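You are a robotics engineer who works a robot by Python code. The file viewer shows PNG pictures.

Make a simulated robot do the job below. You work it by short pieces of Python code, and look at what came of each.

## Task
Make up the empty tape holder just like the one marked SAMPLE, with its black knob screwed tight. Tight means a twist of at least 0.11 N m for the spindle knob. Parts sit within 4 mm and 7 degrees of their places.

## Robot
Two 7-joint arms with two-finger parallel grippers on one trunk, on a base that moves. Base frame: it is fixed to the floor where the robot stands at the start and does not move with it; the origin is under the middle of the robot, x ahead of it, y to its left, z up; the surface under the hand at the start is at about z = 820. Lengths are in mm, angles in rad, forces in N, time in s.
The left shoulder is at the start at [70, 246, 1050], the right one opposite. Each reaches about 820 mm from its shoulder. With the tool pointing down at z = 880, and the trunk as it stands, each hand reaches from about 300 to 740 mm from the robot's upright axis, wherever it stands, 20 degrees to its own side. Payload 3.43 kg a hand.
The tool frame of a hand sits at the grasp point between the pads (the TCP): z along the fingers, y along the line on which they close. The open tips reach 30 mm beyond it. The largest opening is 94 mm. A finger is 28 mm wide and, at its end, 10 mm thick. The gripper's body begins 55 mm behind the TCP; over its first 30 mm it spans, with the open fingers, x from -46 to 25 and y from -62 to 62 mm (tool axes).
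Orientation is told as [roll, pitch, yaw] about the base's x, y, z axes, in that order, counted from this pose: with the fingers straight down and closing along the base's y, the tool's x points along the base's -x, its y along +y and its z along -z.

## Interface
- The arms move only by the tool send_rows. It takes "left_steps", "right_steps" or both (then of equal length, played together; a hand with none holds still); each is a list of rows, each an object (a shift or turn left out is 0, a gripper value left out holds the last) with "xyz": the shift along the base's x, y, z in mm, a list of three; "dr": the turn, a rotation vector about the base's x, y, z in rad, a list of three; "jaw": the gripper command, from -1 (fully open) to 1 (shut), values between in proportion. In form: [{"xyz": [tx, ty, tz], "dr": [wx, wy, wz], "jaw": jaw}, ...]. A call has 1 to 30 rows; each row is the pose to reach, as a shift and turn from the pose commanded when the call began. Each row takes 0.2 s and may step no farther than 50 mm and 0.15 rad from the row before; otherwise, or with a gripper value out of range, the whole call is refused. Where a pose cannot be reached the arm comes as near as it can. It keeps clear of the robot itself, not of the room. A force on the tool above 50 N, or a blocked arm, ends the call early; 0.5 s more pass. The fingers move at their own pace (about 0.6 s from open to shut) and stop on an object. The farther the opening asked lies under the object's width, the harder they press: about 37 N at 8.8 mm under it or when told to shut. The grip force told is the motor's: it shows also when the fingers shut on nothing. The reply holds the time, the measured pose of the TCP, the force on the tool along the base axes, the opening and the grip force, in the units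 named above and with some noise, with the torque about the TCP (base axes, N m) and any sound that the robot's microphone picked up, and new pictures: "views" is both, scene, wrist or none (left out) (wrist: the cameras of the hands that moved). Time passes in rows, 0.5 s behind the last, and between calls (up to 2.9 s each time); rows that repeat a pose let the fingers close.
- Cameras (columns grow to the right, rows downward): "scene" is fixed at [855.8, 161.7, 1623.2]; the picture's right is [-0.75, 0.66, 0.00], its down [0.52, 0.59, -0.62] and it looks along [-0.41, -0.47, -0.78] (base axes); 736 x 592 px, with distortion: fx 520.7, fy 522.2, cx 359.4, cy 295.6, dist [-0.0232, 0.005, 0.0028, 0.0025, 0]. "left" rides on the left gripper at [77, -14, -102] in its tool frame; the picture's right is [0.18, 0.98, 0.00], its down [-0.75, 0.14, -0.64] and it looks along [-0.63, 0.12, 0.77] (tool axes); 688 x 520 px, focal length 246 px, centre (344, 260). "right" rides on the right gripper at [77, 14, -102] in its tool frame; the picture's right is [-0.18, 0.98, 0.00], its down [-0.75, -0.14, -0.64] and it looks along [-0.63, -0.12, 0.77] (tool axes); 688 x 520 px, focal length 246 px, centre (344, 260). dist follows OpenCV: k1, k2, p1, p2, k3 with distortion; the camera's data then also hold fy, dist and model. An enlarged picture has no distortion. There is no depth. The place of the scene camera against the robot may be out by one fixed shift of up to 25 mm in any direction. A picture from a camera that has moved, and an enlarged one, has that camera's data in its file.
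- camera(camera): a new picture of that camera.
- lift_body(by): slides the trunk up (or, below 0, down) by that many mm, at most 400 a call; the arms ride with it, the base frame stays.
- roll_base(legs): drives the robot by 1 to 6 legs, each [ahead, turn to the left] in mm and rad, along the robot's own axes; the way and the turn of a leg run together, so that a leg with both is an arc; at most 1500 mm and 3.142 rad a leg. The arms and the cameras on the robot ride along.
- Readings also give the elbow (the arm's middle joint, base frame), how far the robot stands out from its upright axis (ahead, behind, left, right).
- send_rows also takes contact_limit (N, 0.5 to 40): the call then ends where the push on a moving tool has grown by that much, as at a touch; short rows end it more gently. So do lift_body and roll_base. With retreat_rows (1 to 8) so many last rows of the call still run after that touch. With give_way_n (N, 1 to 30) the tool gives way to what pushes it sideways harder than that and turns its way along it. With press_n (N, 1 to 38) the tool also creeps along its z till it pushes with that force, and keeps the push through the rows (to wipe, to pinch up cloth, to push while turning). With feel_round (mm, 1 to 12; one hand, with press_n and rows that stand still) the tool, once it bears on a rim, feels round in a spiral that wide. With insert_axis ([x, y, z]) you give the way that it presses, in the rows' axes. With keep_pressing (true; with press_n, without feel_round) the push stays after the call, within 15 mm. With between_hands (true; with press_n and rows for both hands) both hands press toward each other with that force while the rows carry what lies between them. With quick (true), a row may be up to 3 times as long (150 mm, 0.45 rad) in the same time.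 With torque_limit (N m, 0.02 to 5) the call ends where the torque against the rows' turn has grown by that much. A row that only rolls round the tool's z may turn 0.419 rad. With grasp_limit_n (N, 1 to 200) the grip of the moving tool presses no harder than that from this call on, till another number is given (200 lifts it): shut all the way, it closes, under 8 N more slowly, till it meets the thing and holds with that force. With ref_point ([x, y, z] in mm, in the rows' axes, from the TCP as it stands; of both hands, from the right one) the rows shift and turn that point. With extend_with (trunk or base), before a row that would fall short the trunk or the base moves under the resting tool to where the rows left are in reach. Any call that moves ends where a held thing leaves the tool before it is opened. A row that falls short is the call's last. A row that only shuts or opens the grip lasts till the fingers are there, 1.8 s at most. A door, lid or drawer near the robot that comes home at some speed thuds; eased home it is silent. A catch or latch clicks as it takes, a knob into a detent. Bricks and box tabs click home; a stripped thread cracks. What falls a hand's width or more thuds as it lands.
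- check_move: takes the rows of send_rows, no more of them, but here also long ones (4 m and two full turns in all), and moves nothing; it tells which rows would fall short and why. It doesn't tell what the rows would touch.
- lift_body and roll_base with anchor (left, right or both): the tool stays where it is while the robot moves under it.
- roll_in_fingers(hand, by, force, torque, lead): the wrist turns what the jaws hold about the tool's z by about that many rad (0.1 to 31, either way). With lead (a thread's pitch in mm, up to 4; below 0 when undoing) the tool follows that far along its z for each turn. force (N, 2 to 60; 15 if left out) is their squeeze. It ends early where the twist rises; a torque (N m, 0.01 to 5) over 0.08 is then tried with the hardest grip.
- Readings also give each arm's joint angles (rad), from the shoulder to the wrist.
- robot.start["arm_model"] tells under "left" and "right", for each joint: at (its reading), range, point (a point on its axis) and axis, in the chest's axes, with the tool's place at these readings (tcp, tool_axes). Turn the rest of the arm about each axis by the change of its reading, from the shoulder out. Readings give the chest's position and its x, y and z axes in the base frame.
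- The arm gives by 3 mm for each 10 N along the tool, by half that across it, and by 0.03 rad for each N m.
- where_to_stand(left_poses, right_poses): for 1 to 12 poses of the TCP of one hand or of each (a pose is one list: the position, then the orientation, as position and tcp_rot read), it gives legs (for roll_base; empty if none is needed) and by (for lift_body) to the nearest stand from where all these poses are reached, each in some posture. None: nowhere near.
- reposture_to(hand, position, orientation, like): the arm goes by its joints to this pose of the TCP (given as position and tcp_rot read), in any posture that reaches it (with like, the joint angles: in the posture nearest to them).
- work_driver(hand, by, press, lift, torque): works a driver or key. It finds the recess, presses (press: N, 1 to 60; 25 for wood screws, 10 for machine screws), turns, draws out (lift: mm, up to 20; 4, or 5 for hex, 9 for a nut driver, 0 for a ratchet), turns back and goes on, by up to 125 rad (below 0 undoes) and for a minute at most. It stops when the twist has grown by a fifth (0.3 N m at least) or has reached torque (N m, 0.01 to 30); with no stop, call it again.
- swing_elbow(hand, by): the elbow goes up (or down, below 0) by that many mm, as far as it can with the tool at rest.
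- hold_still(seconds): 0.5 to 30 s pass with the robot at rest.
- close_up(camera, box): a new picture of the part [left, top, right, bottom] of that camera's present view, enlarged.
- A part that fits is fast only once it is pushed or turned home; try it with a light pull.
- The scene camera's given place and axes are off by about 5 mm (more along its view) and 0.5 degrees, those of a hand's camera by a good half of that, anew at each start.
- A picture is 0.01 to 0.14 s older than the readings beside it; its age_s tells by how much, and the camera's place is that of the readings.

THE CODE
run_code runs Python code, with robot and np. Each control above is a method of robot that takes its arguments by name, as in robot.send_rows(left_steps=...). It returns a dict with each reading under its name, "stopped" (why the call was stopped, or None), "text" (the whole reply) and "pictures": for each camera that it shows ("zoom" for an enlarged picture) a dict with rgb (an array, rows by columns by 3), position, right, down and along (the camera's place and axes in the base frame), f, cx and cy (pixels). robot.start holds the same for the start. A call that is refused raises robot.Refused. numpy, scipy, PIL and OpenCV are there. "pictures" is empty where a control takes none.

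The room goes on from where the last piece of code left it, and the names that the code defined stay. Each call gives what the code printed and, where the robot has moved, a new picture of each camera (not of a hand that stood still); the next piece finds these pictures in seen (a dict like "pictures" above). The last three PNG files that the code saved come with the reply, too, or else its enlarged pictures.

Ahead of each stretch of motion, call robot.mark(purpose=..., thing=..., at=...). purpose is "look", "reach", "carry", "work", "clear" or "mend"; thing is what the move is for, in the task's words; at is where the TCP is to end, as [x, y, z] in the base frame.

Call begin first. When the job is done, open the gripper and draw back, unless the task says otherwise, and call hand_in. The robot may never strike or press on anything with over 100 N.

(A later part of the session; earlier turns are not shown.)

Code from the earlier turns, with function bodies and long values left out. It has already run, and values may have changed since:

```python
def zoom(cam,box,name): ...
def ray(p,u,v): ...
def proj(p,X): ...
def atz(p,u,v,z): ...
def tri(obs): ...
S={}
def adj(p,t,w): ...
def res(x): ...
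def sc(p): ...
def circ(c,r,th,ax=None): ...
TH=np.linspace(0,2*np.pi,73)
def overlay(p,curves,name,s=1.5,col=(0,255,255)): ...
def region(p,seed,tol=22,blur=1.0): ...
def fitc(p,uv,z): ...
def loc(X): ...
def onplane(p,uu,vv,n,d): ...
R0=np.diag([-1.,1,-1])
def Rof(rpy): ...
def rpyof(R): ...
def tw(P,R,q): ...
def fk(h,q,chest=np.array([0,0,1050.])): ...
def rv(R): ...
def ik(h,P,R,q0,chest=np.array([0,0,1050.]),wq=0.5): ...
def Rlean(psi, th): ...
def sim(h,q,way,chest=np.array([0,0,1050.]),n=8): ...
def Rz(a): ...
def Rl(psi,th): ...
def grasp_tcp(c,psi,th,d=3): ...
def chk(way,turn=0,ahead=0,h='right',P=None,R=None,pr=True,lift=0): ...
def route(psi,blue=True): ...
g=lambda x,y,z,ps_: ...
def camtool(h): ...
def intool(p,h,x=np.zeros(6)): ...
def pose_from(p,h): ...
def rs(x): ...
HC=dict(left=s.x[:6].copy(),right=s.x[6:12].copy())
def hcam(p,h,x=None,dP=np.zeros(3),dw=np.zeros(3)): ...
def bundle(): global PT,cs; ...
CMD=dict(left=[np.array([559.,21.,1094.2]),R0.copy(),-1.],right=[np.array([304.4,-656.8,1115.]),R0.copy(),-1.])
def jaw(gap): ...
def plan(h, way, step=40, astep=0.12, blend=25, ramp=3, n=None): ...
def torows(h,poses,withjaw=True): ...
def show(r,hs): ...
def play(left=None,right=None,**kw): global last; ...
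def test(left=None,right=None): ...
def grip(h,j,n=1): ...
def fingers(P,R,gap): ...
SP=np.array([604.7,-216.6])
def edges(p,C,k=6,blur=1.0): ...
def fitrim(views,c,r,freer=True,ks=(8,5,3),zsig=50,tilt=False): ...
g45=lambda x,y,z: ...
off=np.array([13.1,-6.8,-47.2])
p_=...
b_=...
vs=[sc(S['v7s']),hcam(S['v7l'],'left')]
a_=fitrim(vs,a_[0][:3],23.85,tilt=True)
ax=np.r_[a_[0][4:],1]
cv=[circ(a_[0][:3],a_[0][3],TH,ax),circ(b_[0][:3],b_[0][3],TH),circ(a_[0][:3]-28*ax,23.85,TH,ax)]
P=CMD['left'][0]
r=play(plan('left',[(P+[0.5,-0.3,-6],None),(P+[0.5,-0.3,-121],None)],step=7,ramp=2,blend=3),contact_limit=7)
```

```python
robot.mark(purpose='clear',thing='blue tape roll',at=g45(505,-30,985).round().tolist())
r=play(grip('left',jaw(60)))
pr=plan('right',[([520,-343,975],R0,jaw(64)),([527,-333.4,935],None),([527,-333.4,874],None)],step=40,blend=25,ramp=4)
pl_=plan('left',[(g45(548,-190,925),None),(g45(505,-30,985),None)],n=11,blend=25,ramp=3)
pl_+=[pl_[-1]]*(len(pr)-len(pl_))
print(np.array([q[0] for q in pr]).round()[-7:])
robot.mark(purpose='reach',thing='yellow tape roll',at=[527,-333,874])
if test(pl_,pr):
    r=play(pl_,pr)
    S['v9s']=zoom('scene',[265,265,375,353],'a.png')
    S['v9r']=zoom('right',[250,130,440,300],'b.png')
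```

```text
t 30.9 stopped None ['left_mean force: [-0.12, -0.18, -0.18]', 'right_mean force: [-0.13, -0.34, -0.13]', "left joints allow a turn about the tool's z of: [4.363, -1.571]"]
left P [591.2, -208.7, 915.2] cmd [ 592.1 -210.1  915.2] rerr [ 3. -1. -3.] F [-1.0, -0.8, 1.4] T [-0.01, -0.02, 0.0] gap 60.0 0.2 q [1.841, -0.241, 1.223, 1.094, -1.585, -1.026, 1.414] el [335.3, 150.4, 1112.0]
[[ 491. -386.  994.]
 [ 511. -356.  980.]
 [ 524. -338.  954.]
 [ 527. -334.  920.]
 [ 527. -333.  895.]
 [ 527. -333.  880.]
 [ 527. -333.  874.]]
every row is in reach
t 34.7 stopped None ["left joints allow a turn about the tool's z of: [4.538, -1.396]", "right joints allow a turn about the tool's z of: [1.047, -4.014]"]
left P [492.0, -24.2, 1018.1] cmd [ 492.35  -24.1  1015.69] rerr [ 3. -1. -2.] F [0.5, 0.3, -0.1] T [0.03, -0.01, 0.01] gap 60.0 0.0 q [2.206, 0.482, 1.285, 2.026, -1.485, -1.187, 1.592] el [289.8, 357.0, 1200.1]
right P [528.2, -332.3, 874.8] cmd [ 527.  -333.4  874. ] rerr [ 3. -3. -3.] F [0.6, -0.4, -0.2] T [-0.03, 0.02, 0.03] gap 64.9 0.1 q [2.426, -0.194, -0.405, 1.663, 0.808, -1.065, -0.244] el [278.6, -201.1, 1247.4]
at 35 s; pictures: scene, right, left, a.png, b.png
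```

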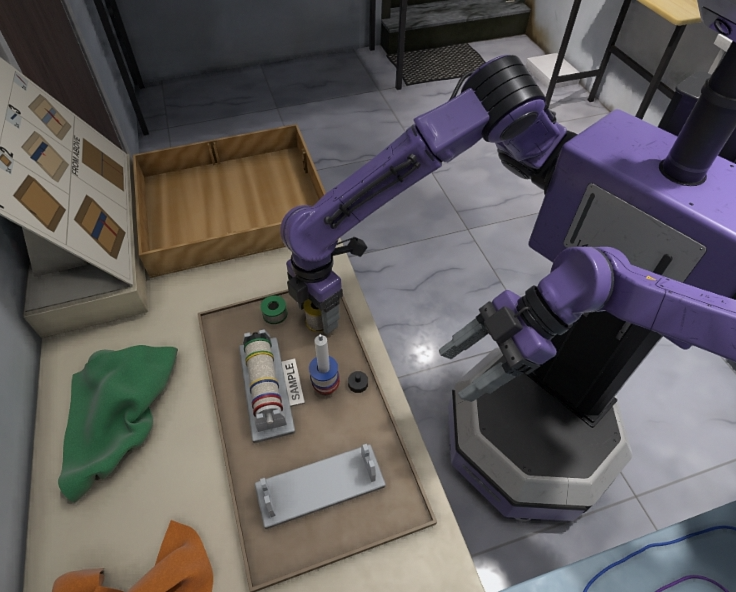

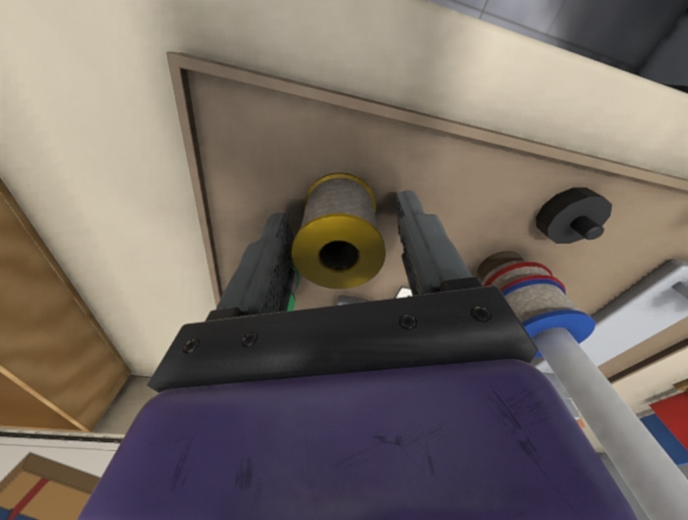

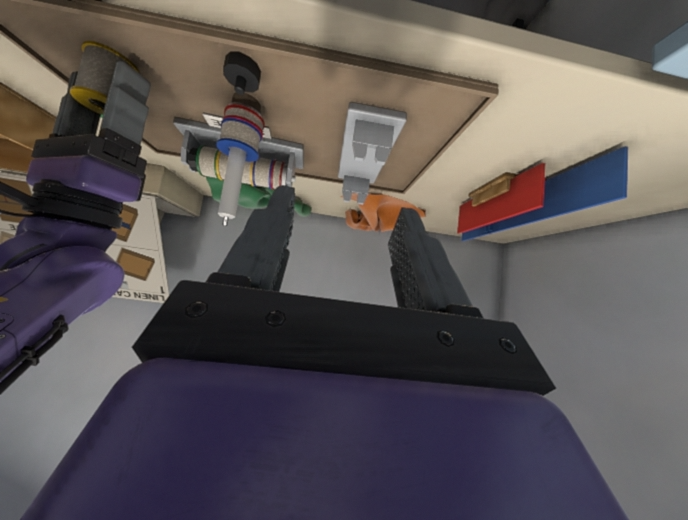

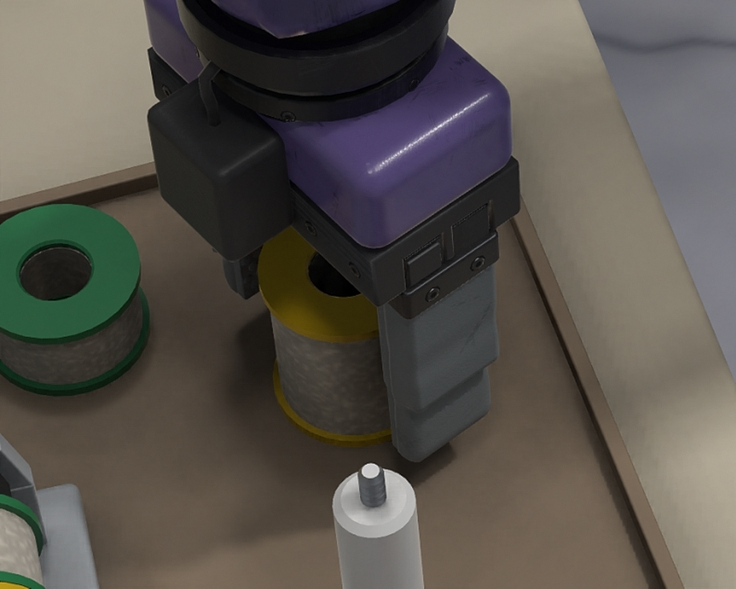

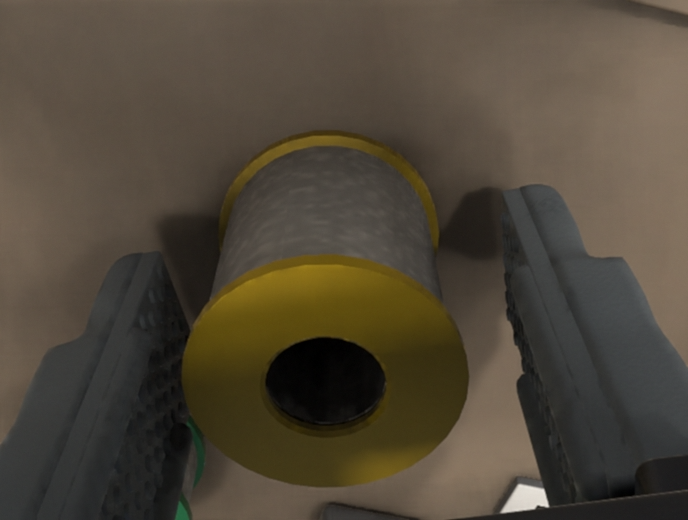

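```python
S['v9lh']=zoom('left',[305,95,445,210],'c.png')
def tcam(p,h):return intool(p,h,HC[h])
print('before',fitrim([tcam(S['v9r'],'right')],[1,-1.5,-4],23.85,freer=False,ks=(14,8,4)))
print('world',fitrim([sc(S['gy']),hcam(S['v9r'],'right')],[527.1,-333.4,878.8],23.85,ks=(14,8,4)),pose_from(S['v9r'],'right')[0])
r=play(right=grip('right',1),grasp_limit_n=22)
S['v10r']=zoom('right',[250,130,440,300],'b.png')
a_=fitrim([tcam(S['v10r'],'right')],[1,0,-4],23.85,freer=False,ks=(14,8,4));print('after',a_)
overlay(tcam(S['v10r'],'right'),[circ(a_[0][:3],23.85,TH),circ(a_[0][:3]+[0,0,53],23.85,TH)],'b.png',1.2)
```

```text
before (array([ 0.96, -2.29, -4.73, 23.85,  0.  ,  0.  ]), 102)
world (array([ 527.08, -334.7 ,  877.11,   24.16,   -0.  ,    0.  ]), 153) [ 527.09 -332.33  873.64]
t 35.7 stopped None ['left_mean force: [-0.06, 0.11, -0.21]', 'right_mean force: [-0.12, 0.01, 0.09]', "right joints allow a turn about the tool's z of: [1.047, -4.014]"]
right P [526.7, -332.0, 874.8] cmd [ 527.  -333.4  874. ] rerr [ 3. -3. -3.] F [0.8, 0.8, 0.0] T [0.01, -0.02, 0.03] gap 47.1 21.6 q [2.428, -0.194, -0.403, 1.667, 0.806, -1.063, -0.246] el [278.6, -201.1, 1247.4]
after (array([ 3.52,  0.47, -7.41, 23.85, -0.  , -0.  ]), 67)
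at 36 s; pictures: scene, right, c.png, b.png
```

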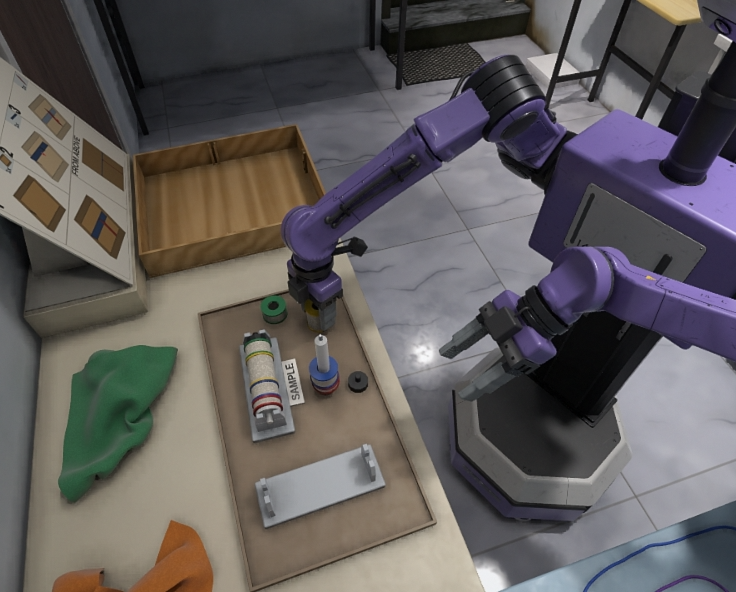

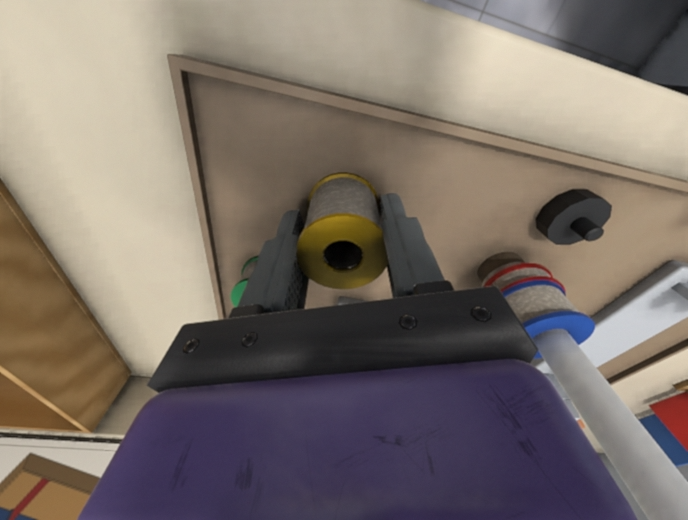

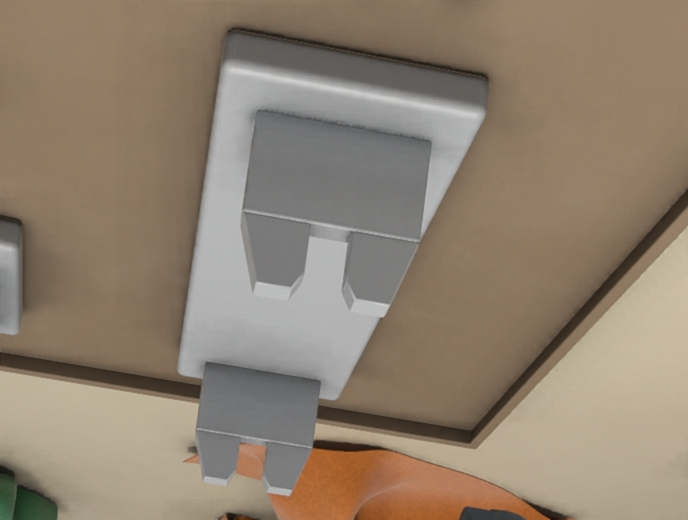

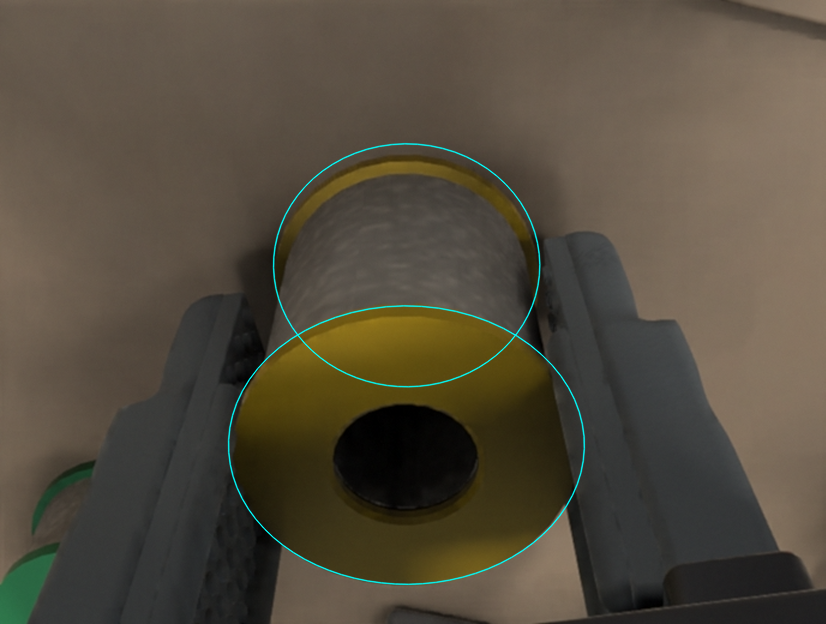

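```python
CMD['right'][0]=CMD['right'][0]+[0.2,0.7,0.3]
SP=np.array([605.0,-216.4])
robot.mark(purpose='carry',thing='yellow tape roll',at=[605,-216,939])
p_=plan('right',[([530,-329,950],None),([562,-280,1056],None),([605.2,-217,1058],None),([605.2,-217,1038],None)],step=34,blend=22,ramp=3)
print(np.array([q[0] for q in p_]).round())
if test(right=p_):
    r=play(right=p_)
    S['v11s']=zoom('scene',[270,280,380,368],'a.png')
    S['v11r']=zoom('right',[260,90,430,300],'b.png')
    S['v11l']=zoom('left',[165,190,280,277],'c.png')
    cv=[circ([*SP,z],r_,TH) for z,r_ in [(971.6,9.5),(989.7,23.85),(890.5,23.85)]]
    overlay(sc(S['v11s']),cv,'a.png',1.2);overlay(hcam(S['v11r'],'right'),cv,'b.png',1.2);overlay(hcam(S['v11l'],'left'),cv,'c.png',1.2)
```

```text
[[ 527. -332.  881.]
 [ 528. -332.  898.]
 [ 529. -330.  925.]
 [ 533. -325.  956.]
 [ 540. -313.  984.]
 [ 549. -300. 1012.]
 [ 557. -287. 1040.]
 [ 570. -268. 1055.]
 [ 588. -243. 1057.]
 [ 601. -223. 1053.]
 [ 605. -217. 1044.]
 [ 605. -217. 1038.]]
every row is in reach
t 38.6 stopped None ["right joints allow a turn about the tool's z of: [1.222, -4.712]"]
right P [605.9, -216.8, 1038.3] cmd [ 605.2 -217.  1038. ] rerr [ 3. -3. -3.] F [-0.5, 0.5, -0.5] T [0.0, 0.0, 0.0] gap 47.2 21.0 q [2.463, -0.208, -0.223, 1.089, 0.819, -1.689, 0.419] el [271.8, -190.5, 1253.4]
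at 39 s; pictures: scene, right, a.png, b.png, c.png
```

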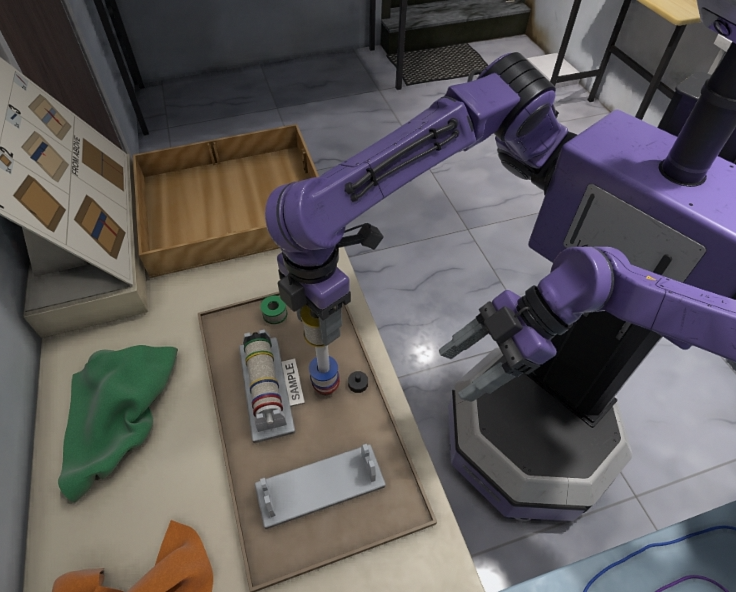

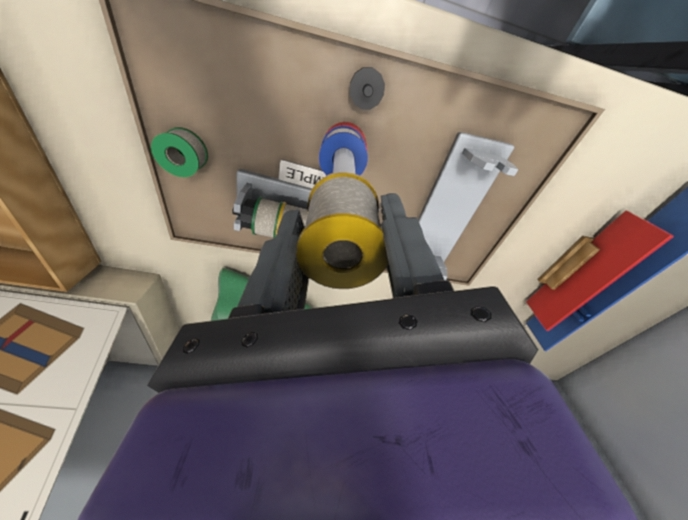

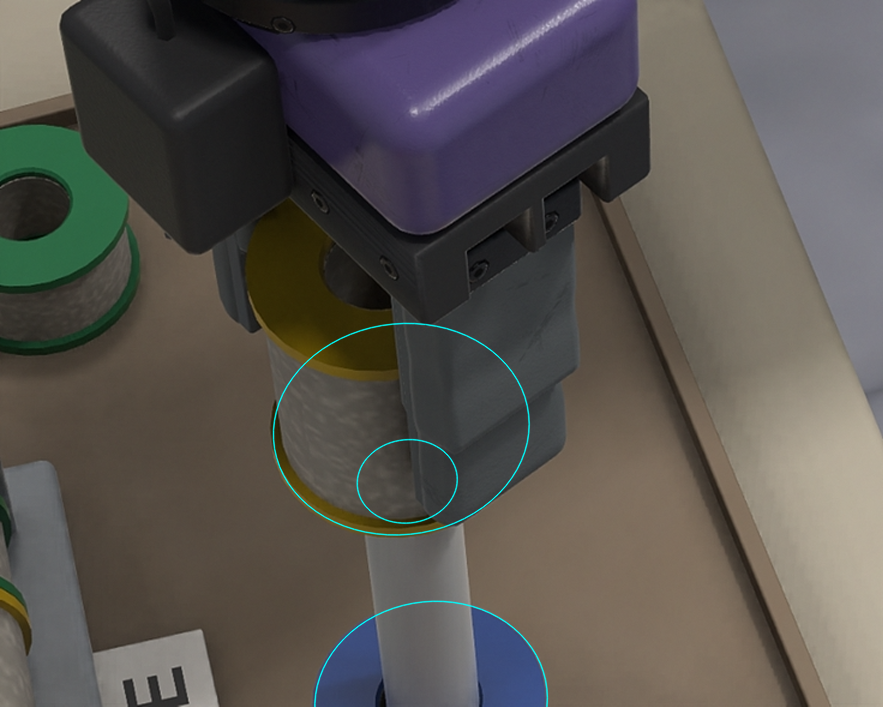

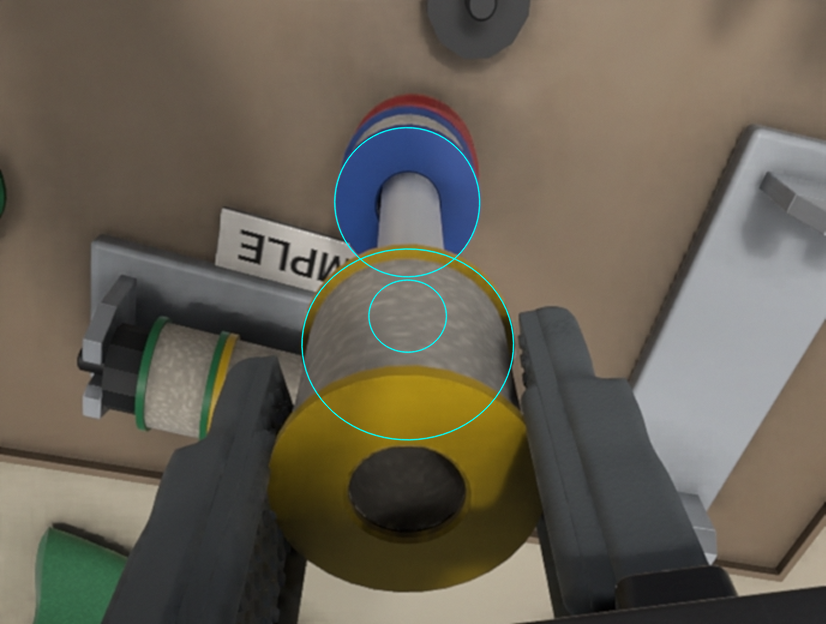

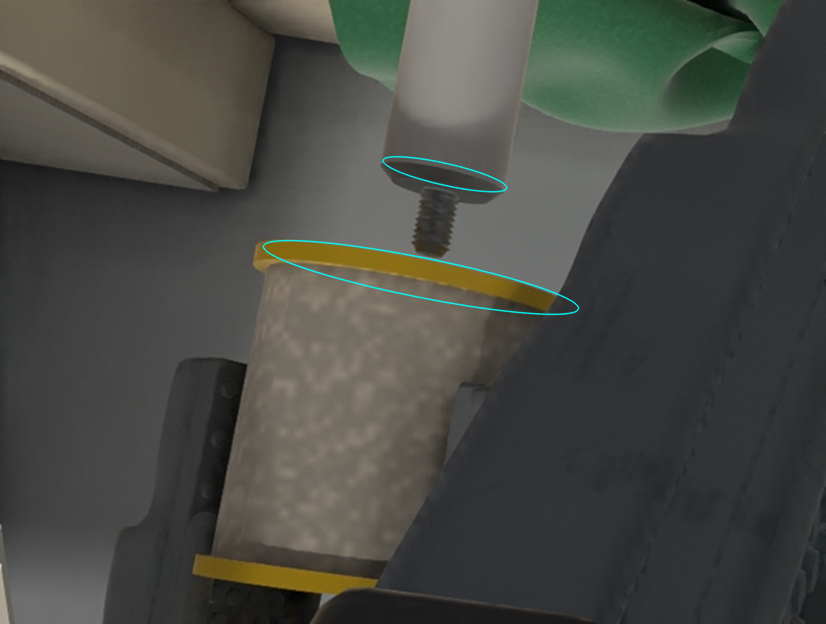

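```python
S['stud']=zoom('left',[207,207,247,237],'c.png')
print('green',fitrim([sc(S['gy']),hcam(zoom('right',[125,110,235,195],'b.png'),'right')],[578.8,-402.6,854.2],23.85))
P=CMD['right'][0]
r=play(right=plan('right',[(P+[0.3,0.9,-8],None),(P+[0.3,0.9,-98.3],None)],step=7,ramp=2,blend=3),contact_limit=7)
S['v12l']=zoom('left',[165,110,315,235],'b.png')
```

```text
green (array([ 578.36, -403.02,  851.62,   23.97,    0.  ,   -0.  ]), 149)
t 43.2 stopped None ["right joints allow a turn about the tool's z of: [1.047, -4.189]"]
right P [605.9, -216.7, 939.6] cmd [ 605.5 -216.1  939.7] rerr [ 3. -3. -3.] F [0.7, -0.1, -0.7] T [-0.02, 0.01, 0.0] gap 47.2 21.3 q [2.377, -0.208, -0.176, 1.244, 0.688, -1.374, 0.286] el [286.2, -188.7, 1237.6]
at 43 s; pictures: scene, right, c.png, b.png
```

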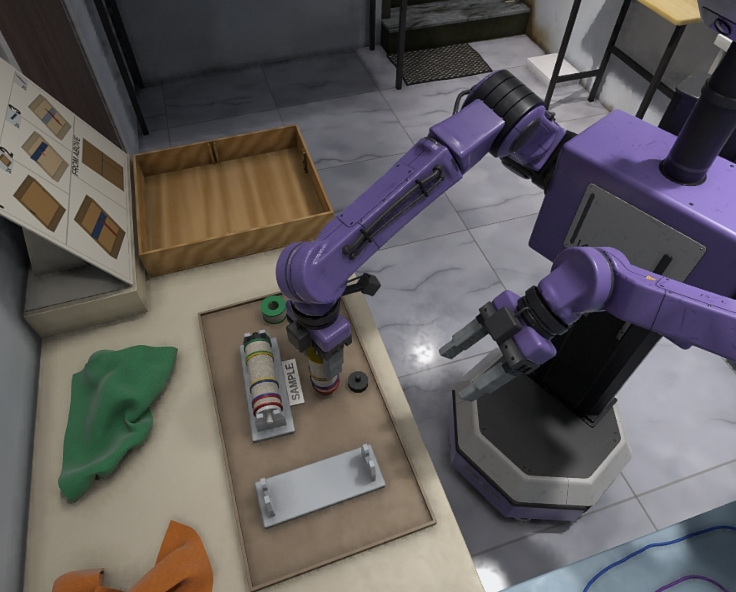

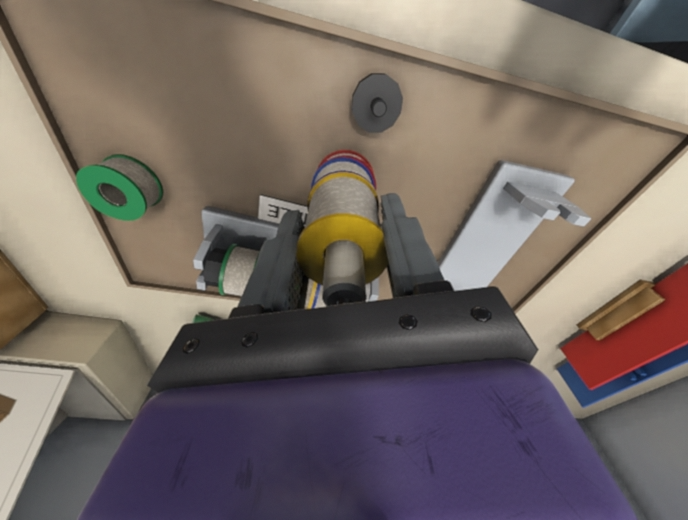

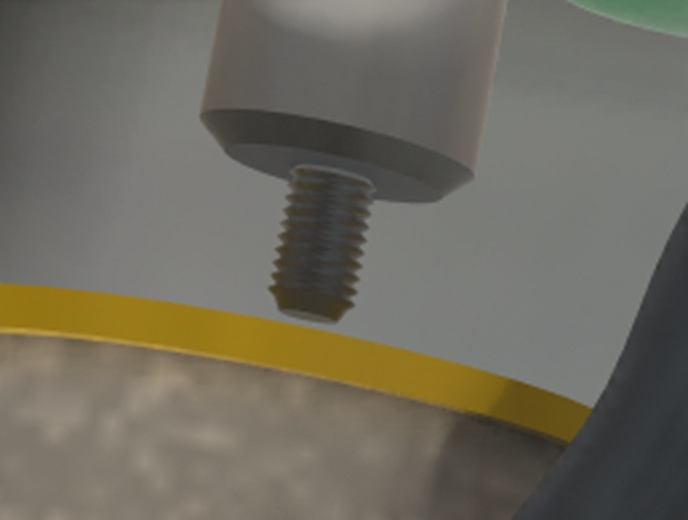

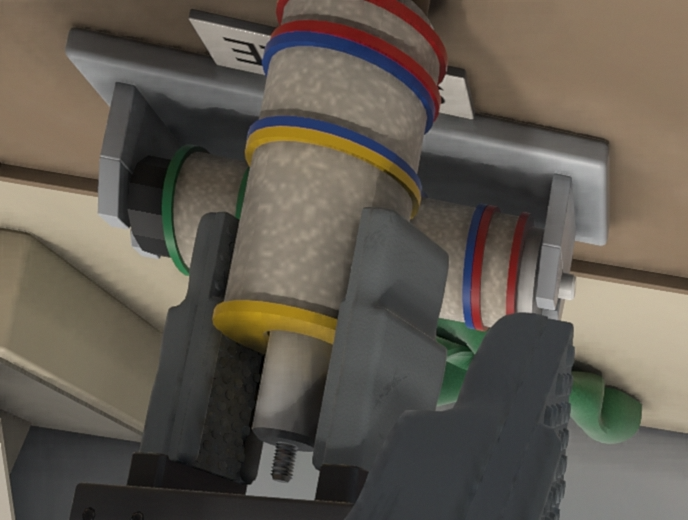

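```python
S['v12k']=zoom('right',[320,60,435,147],'c.png')
S['v12h']=zoom('right',[470,140,610,245],'c.png')
print('green',fitrim([sc(S['gy']),hcam(zoom('right',[60,130,190,240],'b.png'),'right')],[578.8,-402.6,853.5],23.85))
robot.mark(purpose='clear',thing='yellow tape roll',at=[546,-218,960])
r=play(right=grip('right',jaw(62)))
robot.mark(purpose='reach',thing='green tape roll',at=[579,-403,860])
p_=plan('right',[([543,-217,965],None),([546,-300,958],None),([578.7,-403.6,918],None),([578.7,-403.6,859.5],None)],step=34,blend=20,ramp=4)
print(np.array([q[0] for q in p_]).round())
if test(right=p_):
    r=play(right=p_)
    S['v13r']=zoom('right',[250,130,440,300],'b.png')
    print('before',fitrim([tcam(S['v13r'],'right')],[0,0,5.5],23.85,freer=False,ks=(14,8,4),zsig=3))
```

```text
green (array([ 578.33, -404.11,  852.26,   24.01,    0.  ,    0.  ]), 148)
t 43.8 stopped None ['left_mean force: [-0.1, -0.2, 0.1]', 'right_mean force: [0.03, -0.34, -0.1]', "right joints allow a turn about the tool's z of: [1.047, -4.189]"]
right P [606.0, -216.5, 939.7] cmd [ 605.5 -216.1  939.7] rerr [ 3. -3. -3.] F [0.1, -0.4, 0.2] T [0.01, 0.0, 0.0] gap 62.1 0.1 q [2.377, -0.208, -0.176, 1.244, 0.686, -1.374, 0.286] el [289.5, -192.6, 1235.0]
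[[ 601. -216.  941.]
 [ 589. -216.  946.]
 [ 570. -217.  954.]
 [ 548. -222.  962.]
 [ 544. -248.  962.]
 [ 545. -280.  960.]
 [ 550. -310.  954.]
 [ 558. -339.  943.]
 [ 567. -368.  932.]
 [ 576. -394.  920.]
 [ 579. -404.  898.]
 [ 579. -404.  877.]
 [ 579. -404.  864.]
 [ 579. -404.  860.]]
every row is in reach
t 47.0 stopped None ["right joints allow a turn about the tool's z of: [3.316, -3.665]"]
right P [577.4, -403.8, 861.9] cmd [ 578.7 -403.6  859.5] rerr [-6. -4. -3.] F [-0.4, -0.3, 3.6] T [-0.2, 0.06, -0.03] gap 62.3 0.4 q [2.283, 0.141, -0.298, 1.309, 0.471, -1.143, -0.077] el [305.4, -297.1, 1216.1]
before (array([ 1.75,  0.75,  6.72, 23.85, -0.  , -0.  ]), 70)
at 47 s; pictures: scene, right, c.png, b.png
```

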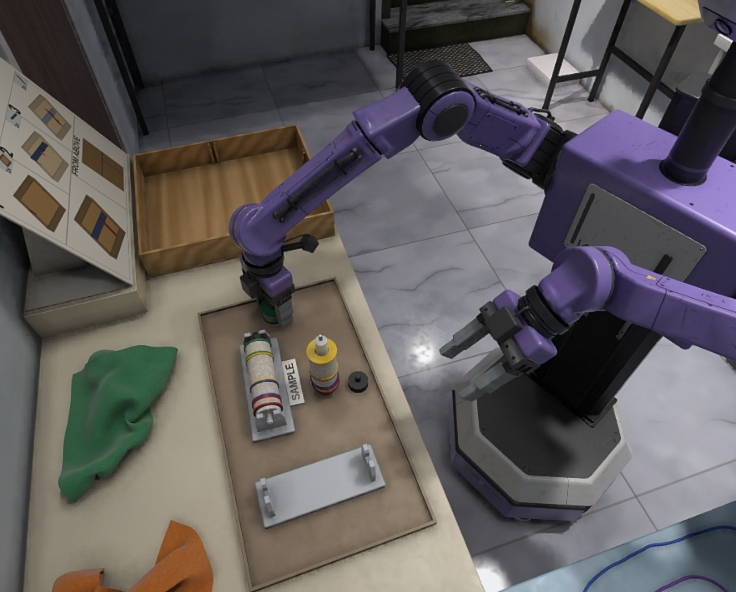

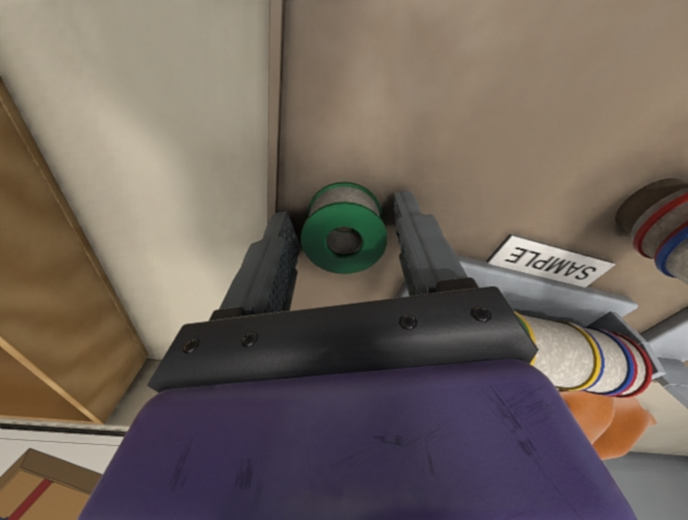

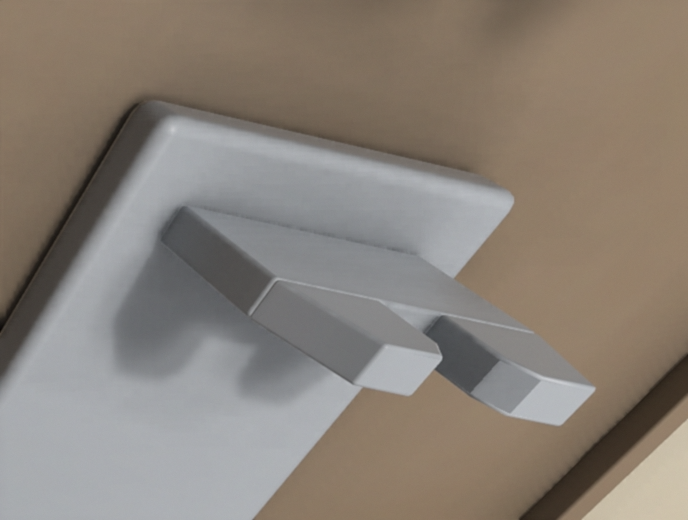

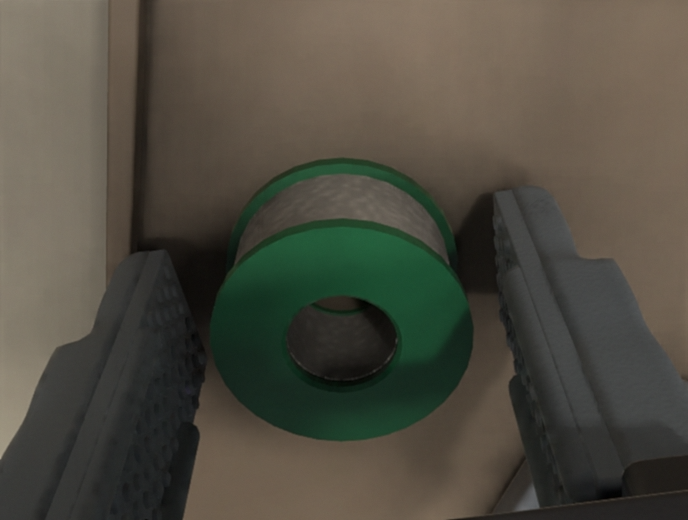

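```python
P=CMD['right'][0]
r=play(right=[(P+[0,0,3],R0,jaw(62)),(P+[0,0,3],R0,jaw(54))]+[(P+[0,0,3],R0,1.)]*3)
robot.mark(purpose='carry',thing='green tape roll',at=[605,-216,981])
p_=plan('right',[([578,-400,925],None),([592,-300,1040],None),([606.3,-216.6,1046],None),([606.3,-216.6,1026],None)],step=36,blend=22,ramp=3)
print(np.array([q[0] for q in p_]).round())
if abs(r['right_finger_gap']-47.1)<1 and r['right_grasp_force']>18 and test(right=p_):
    r=play(right=p_)
    S['v14s']=zoom('scene',[270,280,380,368],'a.png')
    S['v14r']=zoom('right',[260,90,430,300],'b.png')
    S['v14l']=zoom('left',[165,190,280,277],'c.png')
    cv=[circ([*SP,z],r_,TH) for z,r_ in [(971.6,9.5),(989.7,23.85),(943.5,23.85)]]
    overlay(sc(S['v14s']),cv,'a.png',1.2);overlay(hcam(S['v14r'],'right'),cv,'b.png',1.2);overlay(hcam(S['v14l'],'left'),cv,'c.png',1.2)
```

```text
t 48.4 stopped None ['left_mean force: [-0.12, 0.02, -0.09]', 'right_mean force: [0.05, 0.03, 0.29]', "right joints allow a turn about the tool's z of: [3.316, -3.665]"]
right P [580.4, -403.4, 863.9] cmd [ 578.7 -403.6  862.5] rerr [-1.  3. -2.] F [0.8, 0.4, 0.9] T [0.01, 0.0, 0.03] gap 46.6 21.8 q [2.279, 0.143, -0.297, 1.297, 0.475, -1.162, -0.068] el [304.9, -295.0, 1215.4]
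[[ 579. -403.  869.]
 [ 578. -402.  888.]
 [ 578. -399.  917.]
 [ 581. -382.  946.]
 [ 584. -359.  972.]
 [ 587. -336.  998.]
 [ 590. -313. 1024.]
 [ 594. -286. 1040.]
 [ 600. -252. 1043.]
 [ 605. -225. 1042.]
 [ 606. -217. 1033.]
 [ 606. -217. 1026.]]
every row is in reach
t 51.5 stopped None ["right joints allow a turn about the tool's z of: [1.745, -4.887]"]
right P [606.4, -216.2, 1026.3] cmd [ 606.3 -216.6 1026. ] rerr [-3.  0. -1.] F [-0.4, -0.6, -0.4] T [0.03, -0.01, 0.01] gap 46.6 21.2 q [2.464, -0.148, -0.122, 1.11, 0.686, -1.635, 0.449] el [271.5, -207.9, 1254.1]
at 51 s; pictures: scene, right, a.png, b.png, c.png
```

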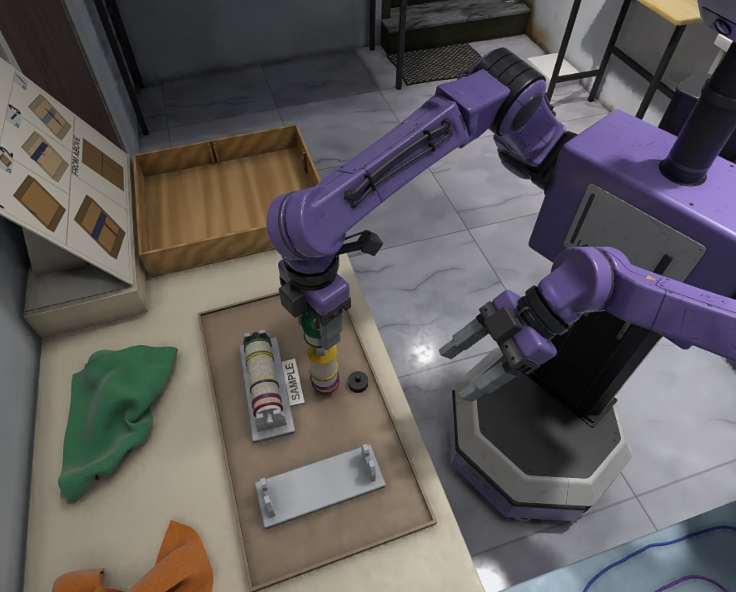

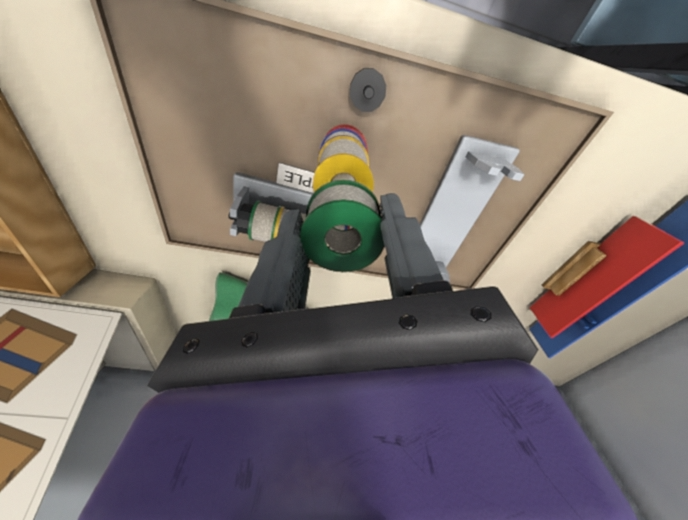

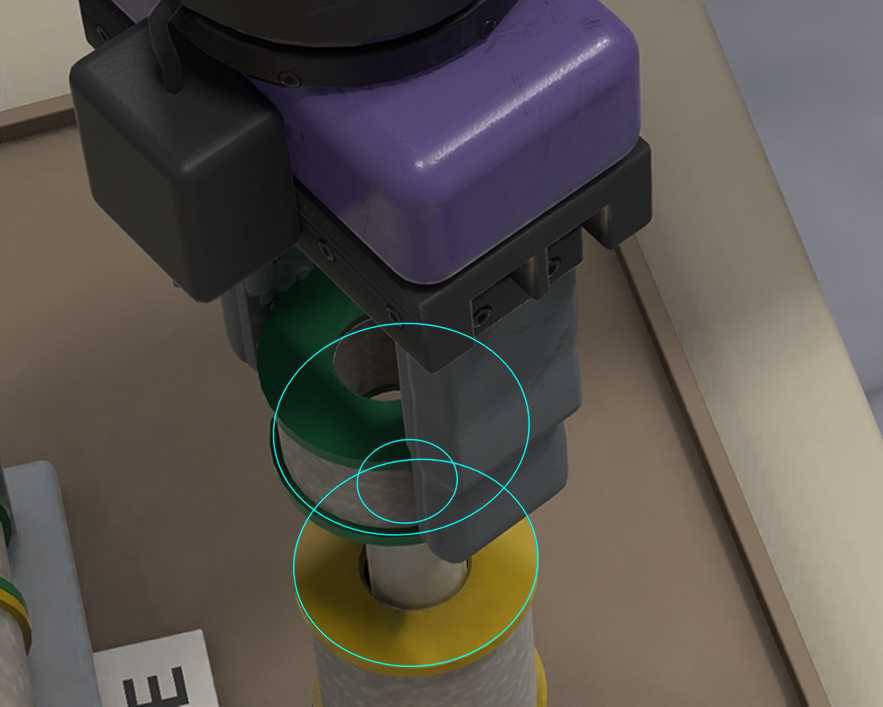

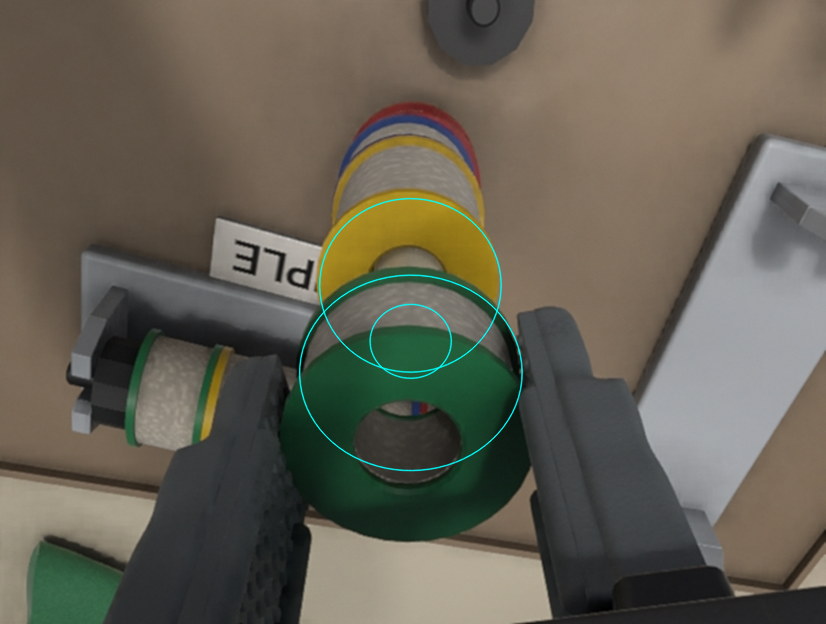

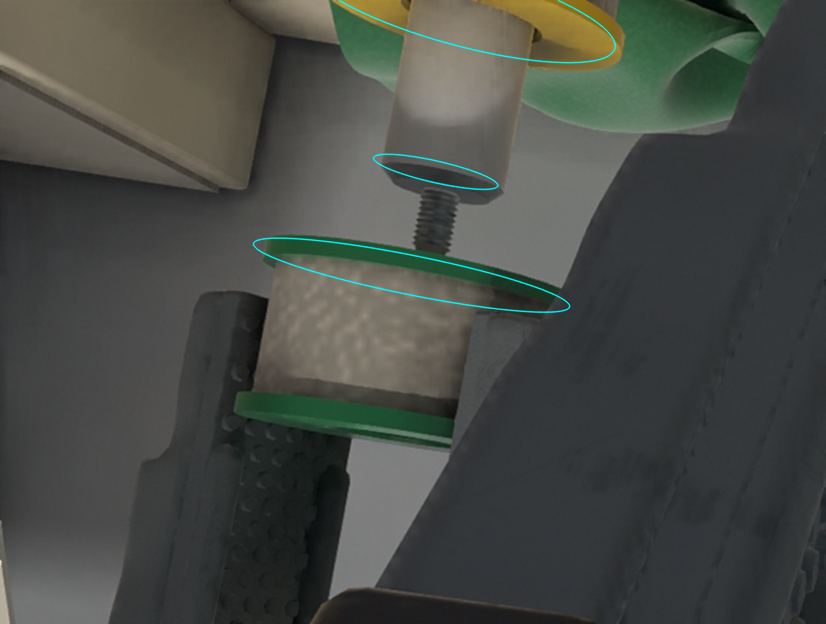

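```python
P=CMD['right'][0]
r=play(right=plan('right',[(P+[-0.7,0,-8],None),(P+[-0.7,0,-43.8],None)],step=6,ramp=2,blend=3),contact_limit=7)
S['v15l']=zoom('left',[175,150,305,250],'c.png')
Kc=np.array([559.3,-182.9,840.2])
vk=np.array([atz(sc(S['sp']),u_,v,840.2) for u_,v in [(483,340),(520,340),(553,356),(573,386),(574,423),(555,455),(521,472),(481,472),(446,454),(426,423),(428,387),(449,357)]])
d=vk-vk.mean(0);print(vk.mean(0),np.linalg.norm(d,axis=1),np.degrees(np.arctan2(d[:,1],d[:,0]))%30)
k0=np.angle(np.exp(12j*np.arctan2(d[:,1],d[:,0])).mean())/12;print(np.degrees(k0))
poly=lambda c,a0:circ(c,18,a0+np.arange(13)*np.pi/6)
cv=[poly(Kc,k0),poly(Kc-[0,0,14],k0),circ(Kc+[0,0,13],4,TH)]
overlay(hcam(S['v12k'],'right'),cv,'a.png',1.2);overlay(hcam(S['v1k'],'left'),cv,'b.png',1.2)
```

```text
t 54.0 stopped None ["right joints allow a turn about the tool's z of: [1.396, -4.887]"]
right P [605.9, -216.5, 981.1] cmd [ 605.6 -216.6  982.2] rerr [-3.  0. -1.] F [-0.1, 1.2, 1.2] T [0.0, -0.03, -0.02] gap 46.6 22.0 q [2.429, -0.161, -0.126, 1.189, 0.646, -1.492, 0.377] el [277.8, -201.4, 1247.1]
[ 559.73 -182.31  840.2 ] [17.99 18.06 18.03 17.75 17.81 18.27 18.22 18.17 18.12 18.12 17.81 17.8 ] [2.06 3.82 5.12 4.91 2.79 2.2  3.44 3.89 3.79 3.61 2.72 2.04]
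3.364177171108118
at 54 s; pictures: scene, right, c.png, a.png, b.png
```

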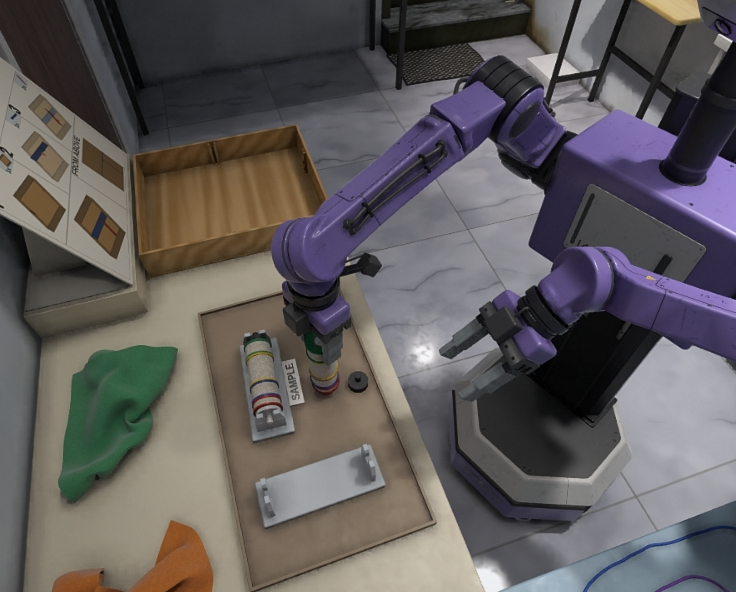

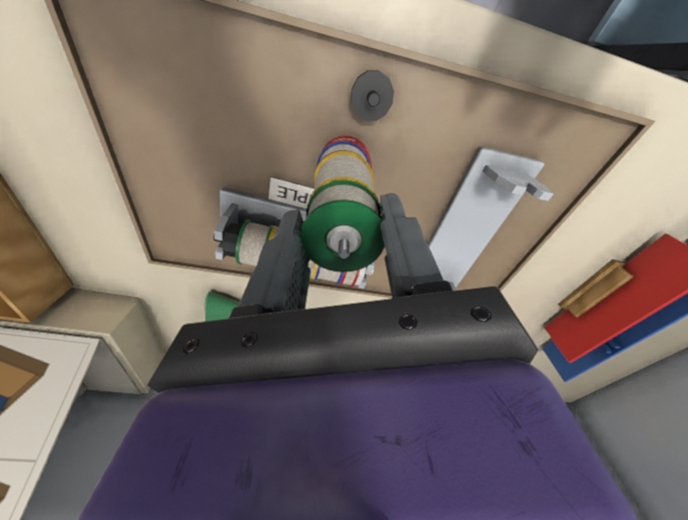

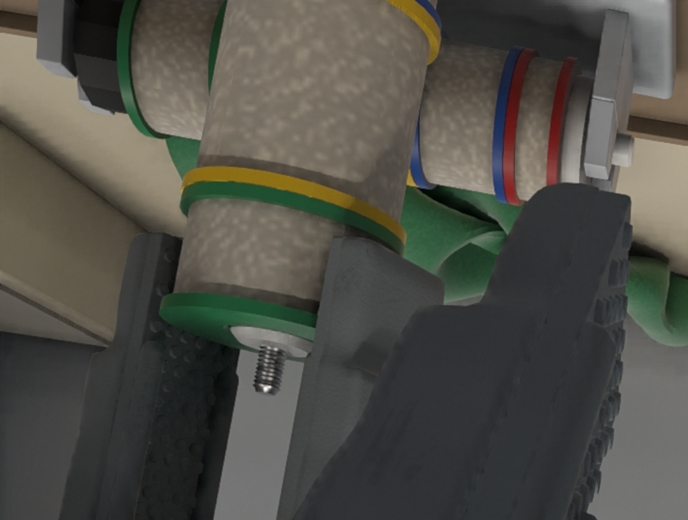

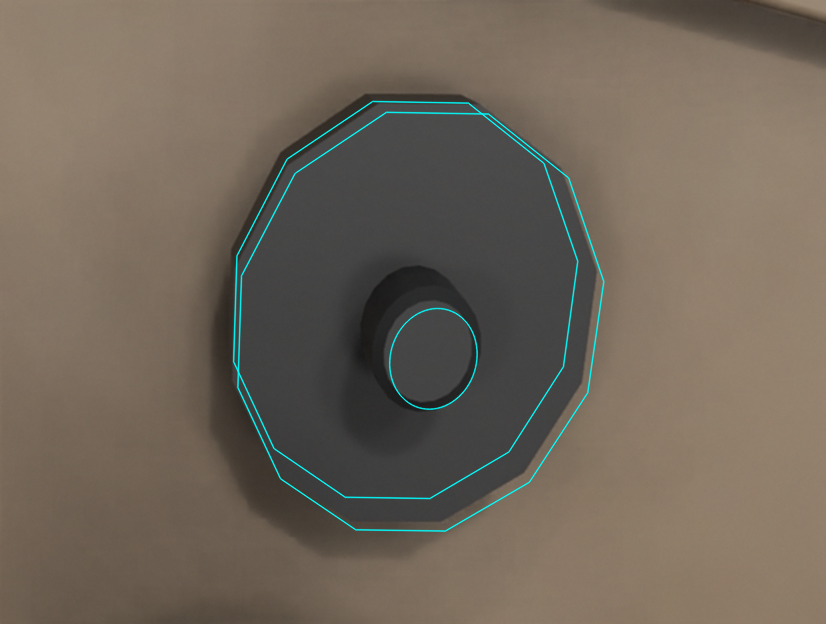

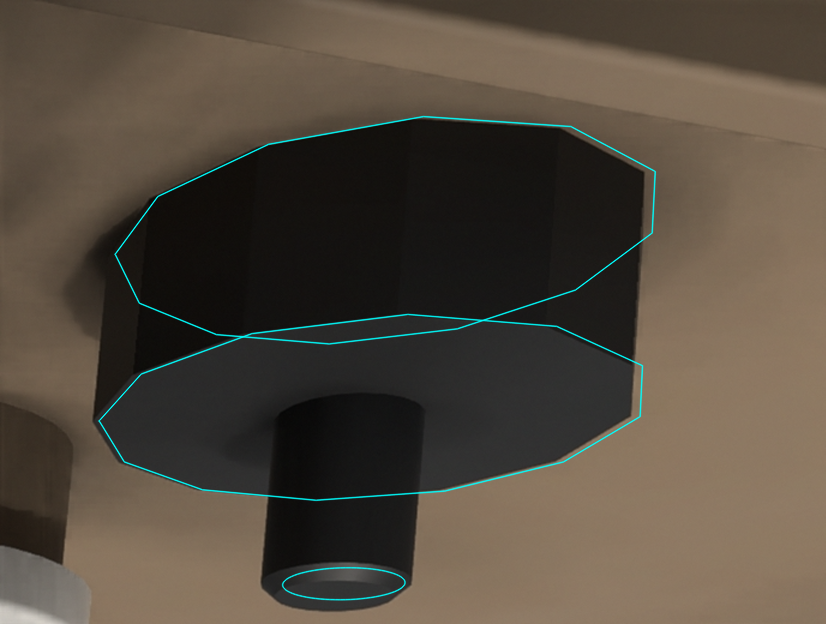

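```python
KQ=np.array([3.0,0,0])
lam=20;psiK=-11.6
G=grasp_tcp([559.0,-183.3,828.3],psiK,lam,d=9)
RK=Rl(psiK,lam)
kq=RK.T@(np.array([559.0,-183.3,826.2])-G);print('knob bottom in tool',kq,G)
kp=lambda c,psi:(np.array(c,float)-Rl(psi,lam)@kq,Rl(psi,lam))
def chk2(h,way):
    P,R,J=CMD[h];rows=[];prev=np.zeros(3)
    for p,Rw in way:
        v=rv(Rw@R.T);n_=np.linalg.norm(v)
        if n_>1e-6:
            v2=v-2*np.pi*v/n_
            if np.linalg.norm(v2-prev)<np.linalg.norm(v-prev):v=v2
        prev=v;rows.append(dict(xyz=(np.array(p)-P).tolist(),dr=v.tolist()))
    print(robot.check_move(**{h+'_steps':rows})['text'])
base=[([560,-205,1010],Rl(-3,5)),kp([545,-182,900],psiK),(G,RK),kp([552,-180,1000],psiK)]
for top in (90,130,170):
    w_=base+[kp([580,-200,1010],top/2),kp([*SP,990],top)]+[kp([*SP,982],a) for a in range(top,-131,-20)]
    print(top,list(enumerate(range(top,-131,-20),7)));chk2('right',w_)
```

```text
knob bottom in tool [ 5.86 -0.   34.85] [ 552.72 -182.01  860.95]
90 [(7, 90), (8, 70), (9, 50), (10, 30), (11, 10), (12, -10), (13, -30), (14, -50), (15, -70), (16, -90), (17, -110), (18, -130)]
every row is in reach
130 [(7, 130), (8, 110), (9, 90), (10, 70), (11, 50), (12, 30), (13, 10), (14, -10), (15, -30), (16, -50), (17, -70), (18, -90), (19, -110), (20, -130)]
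every row is in reach
170 [(7, 170), (8, 150), (9, 130), (10, 110), (11, 90), (12, 70), (13, 50), (14, 30), (15, 10), (16, -10), (17, -30), (18, -50), (19, -70), (20, -90), (21, -110), (22, -130)]
every row is in reach
at 54 s; pictures: scene
```

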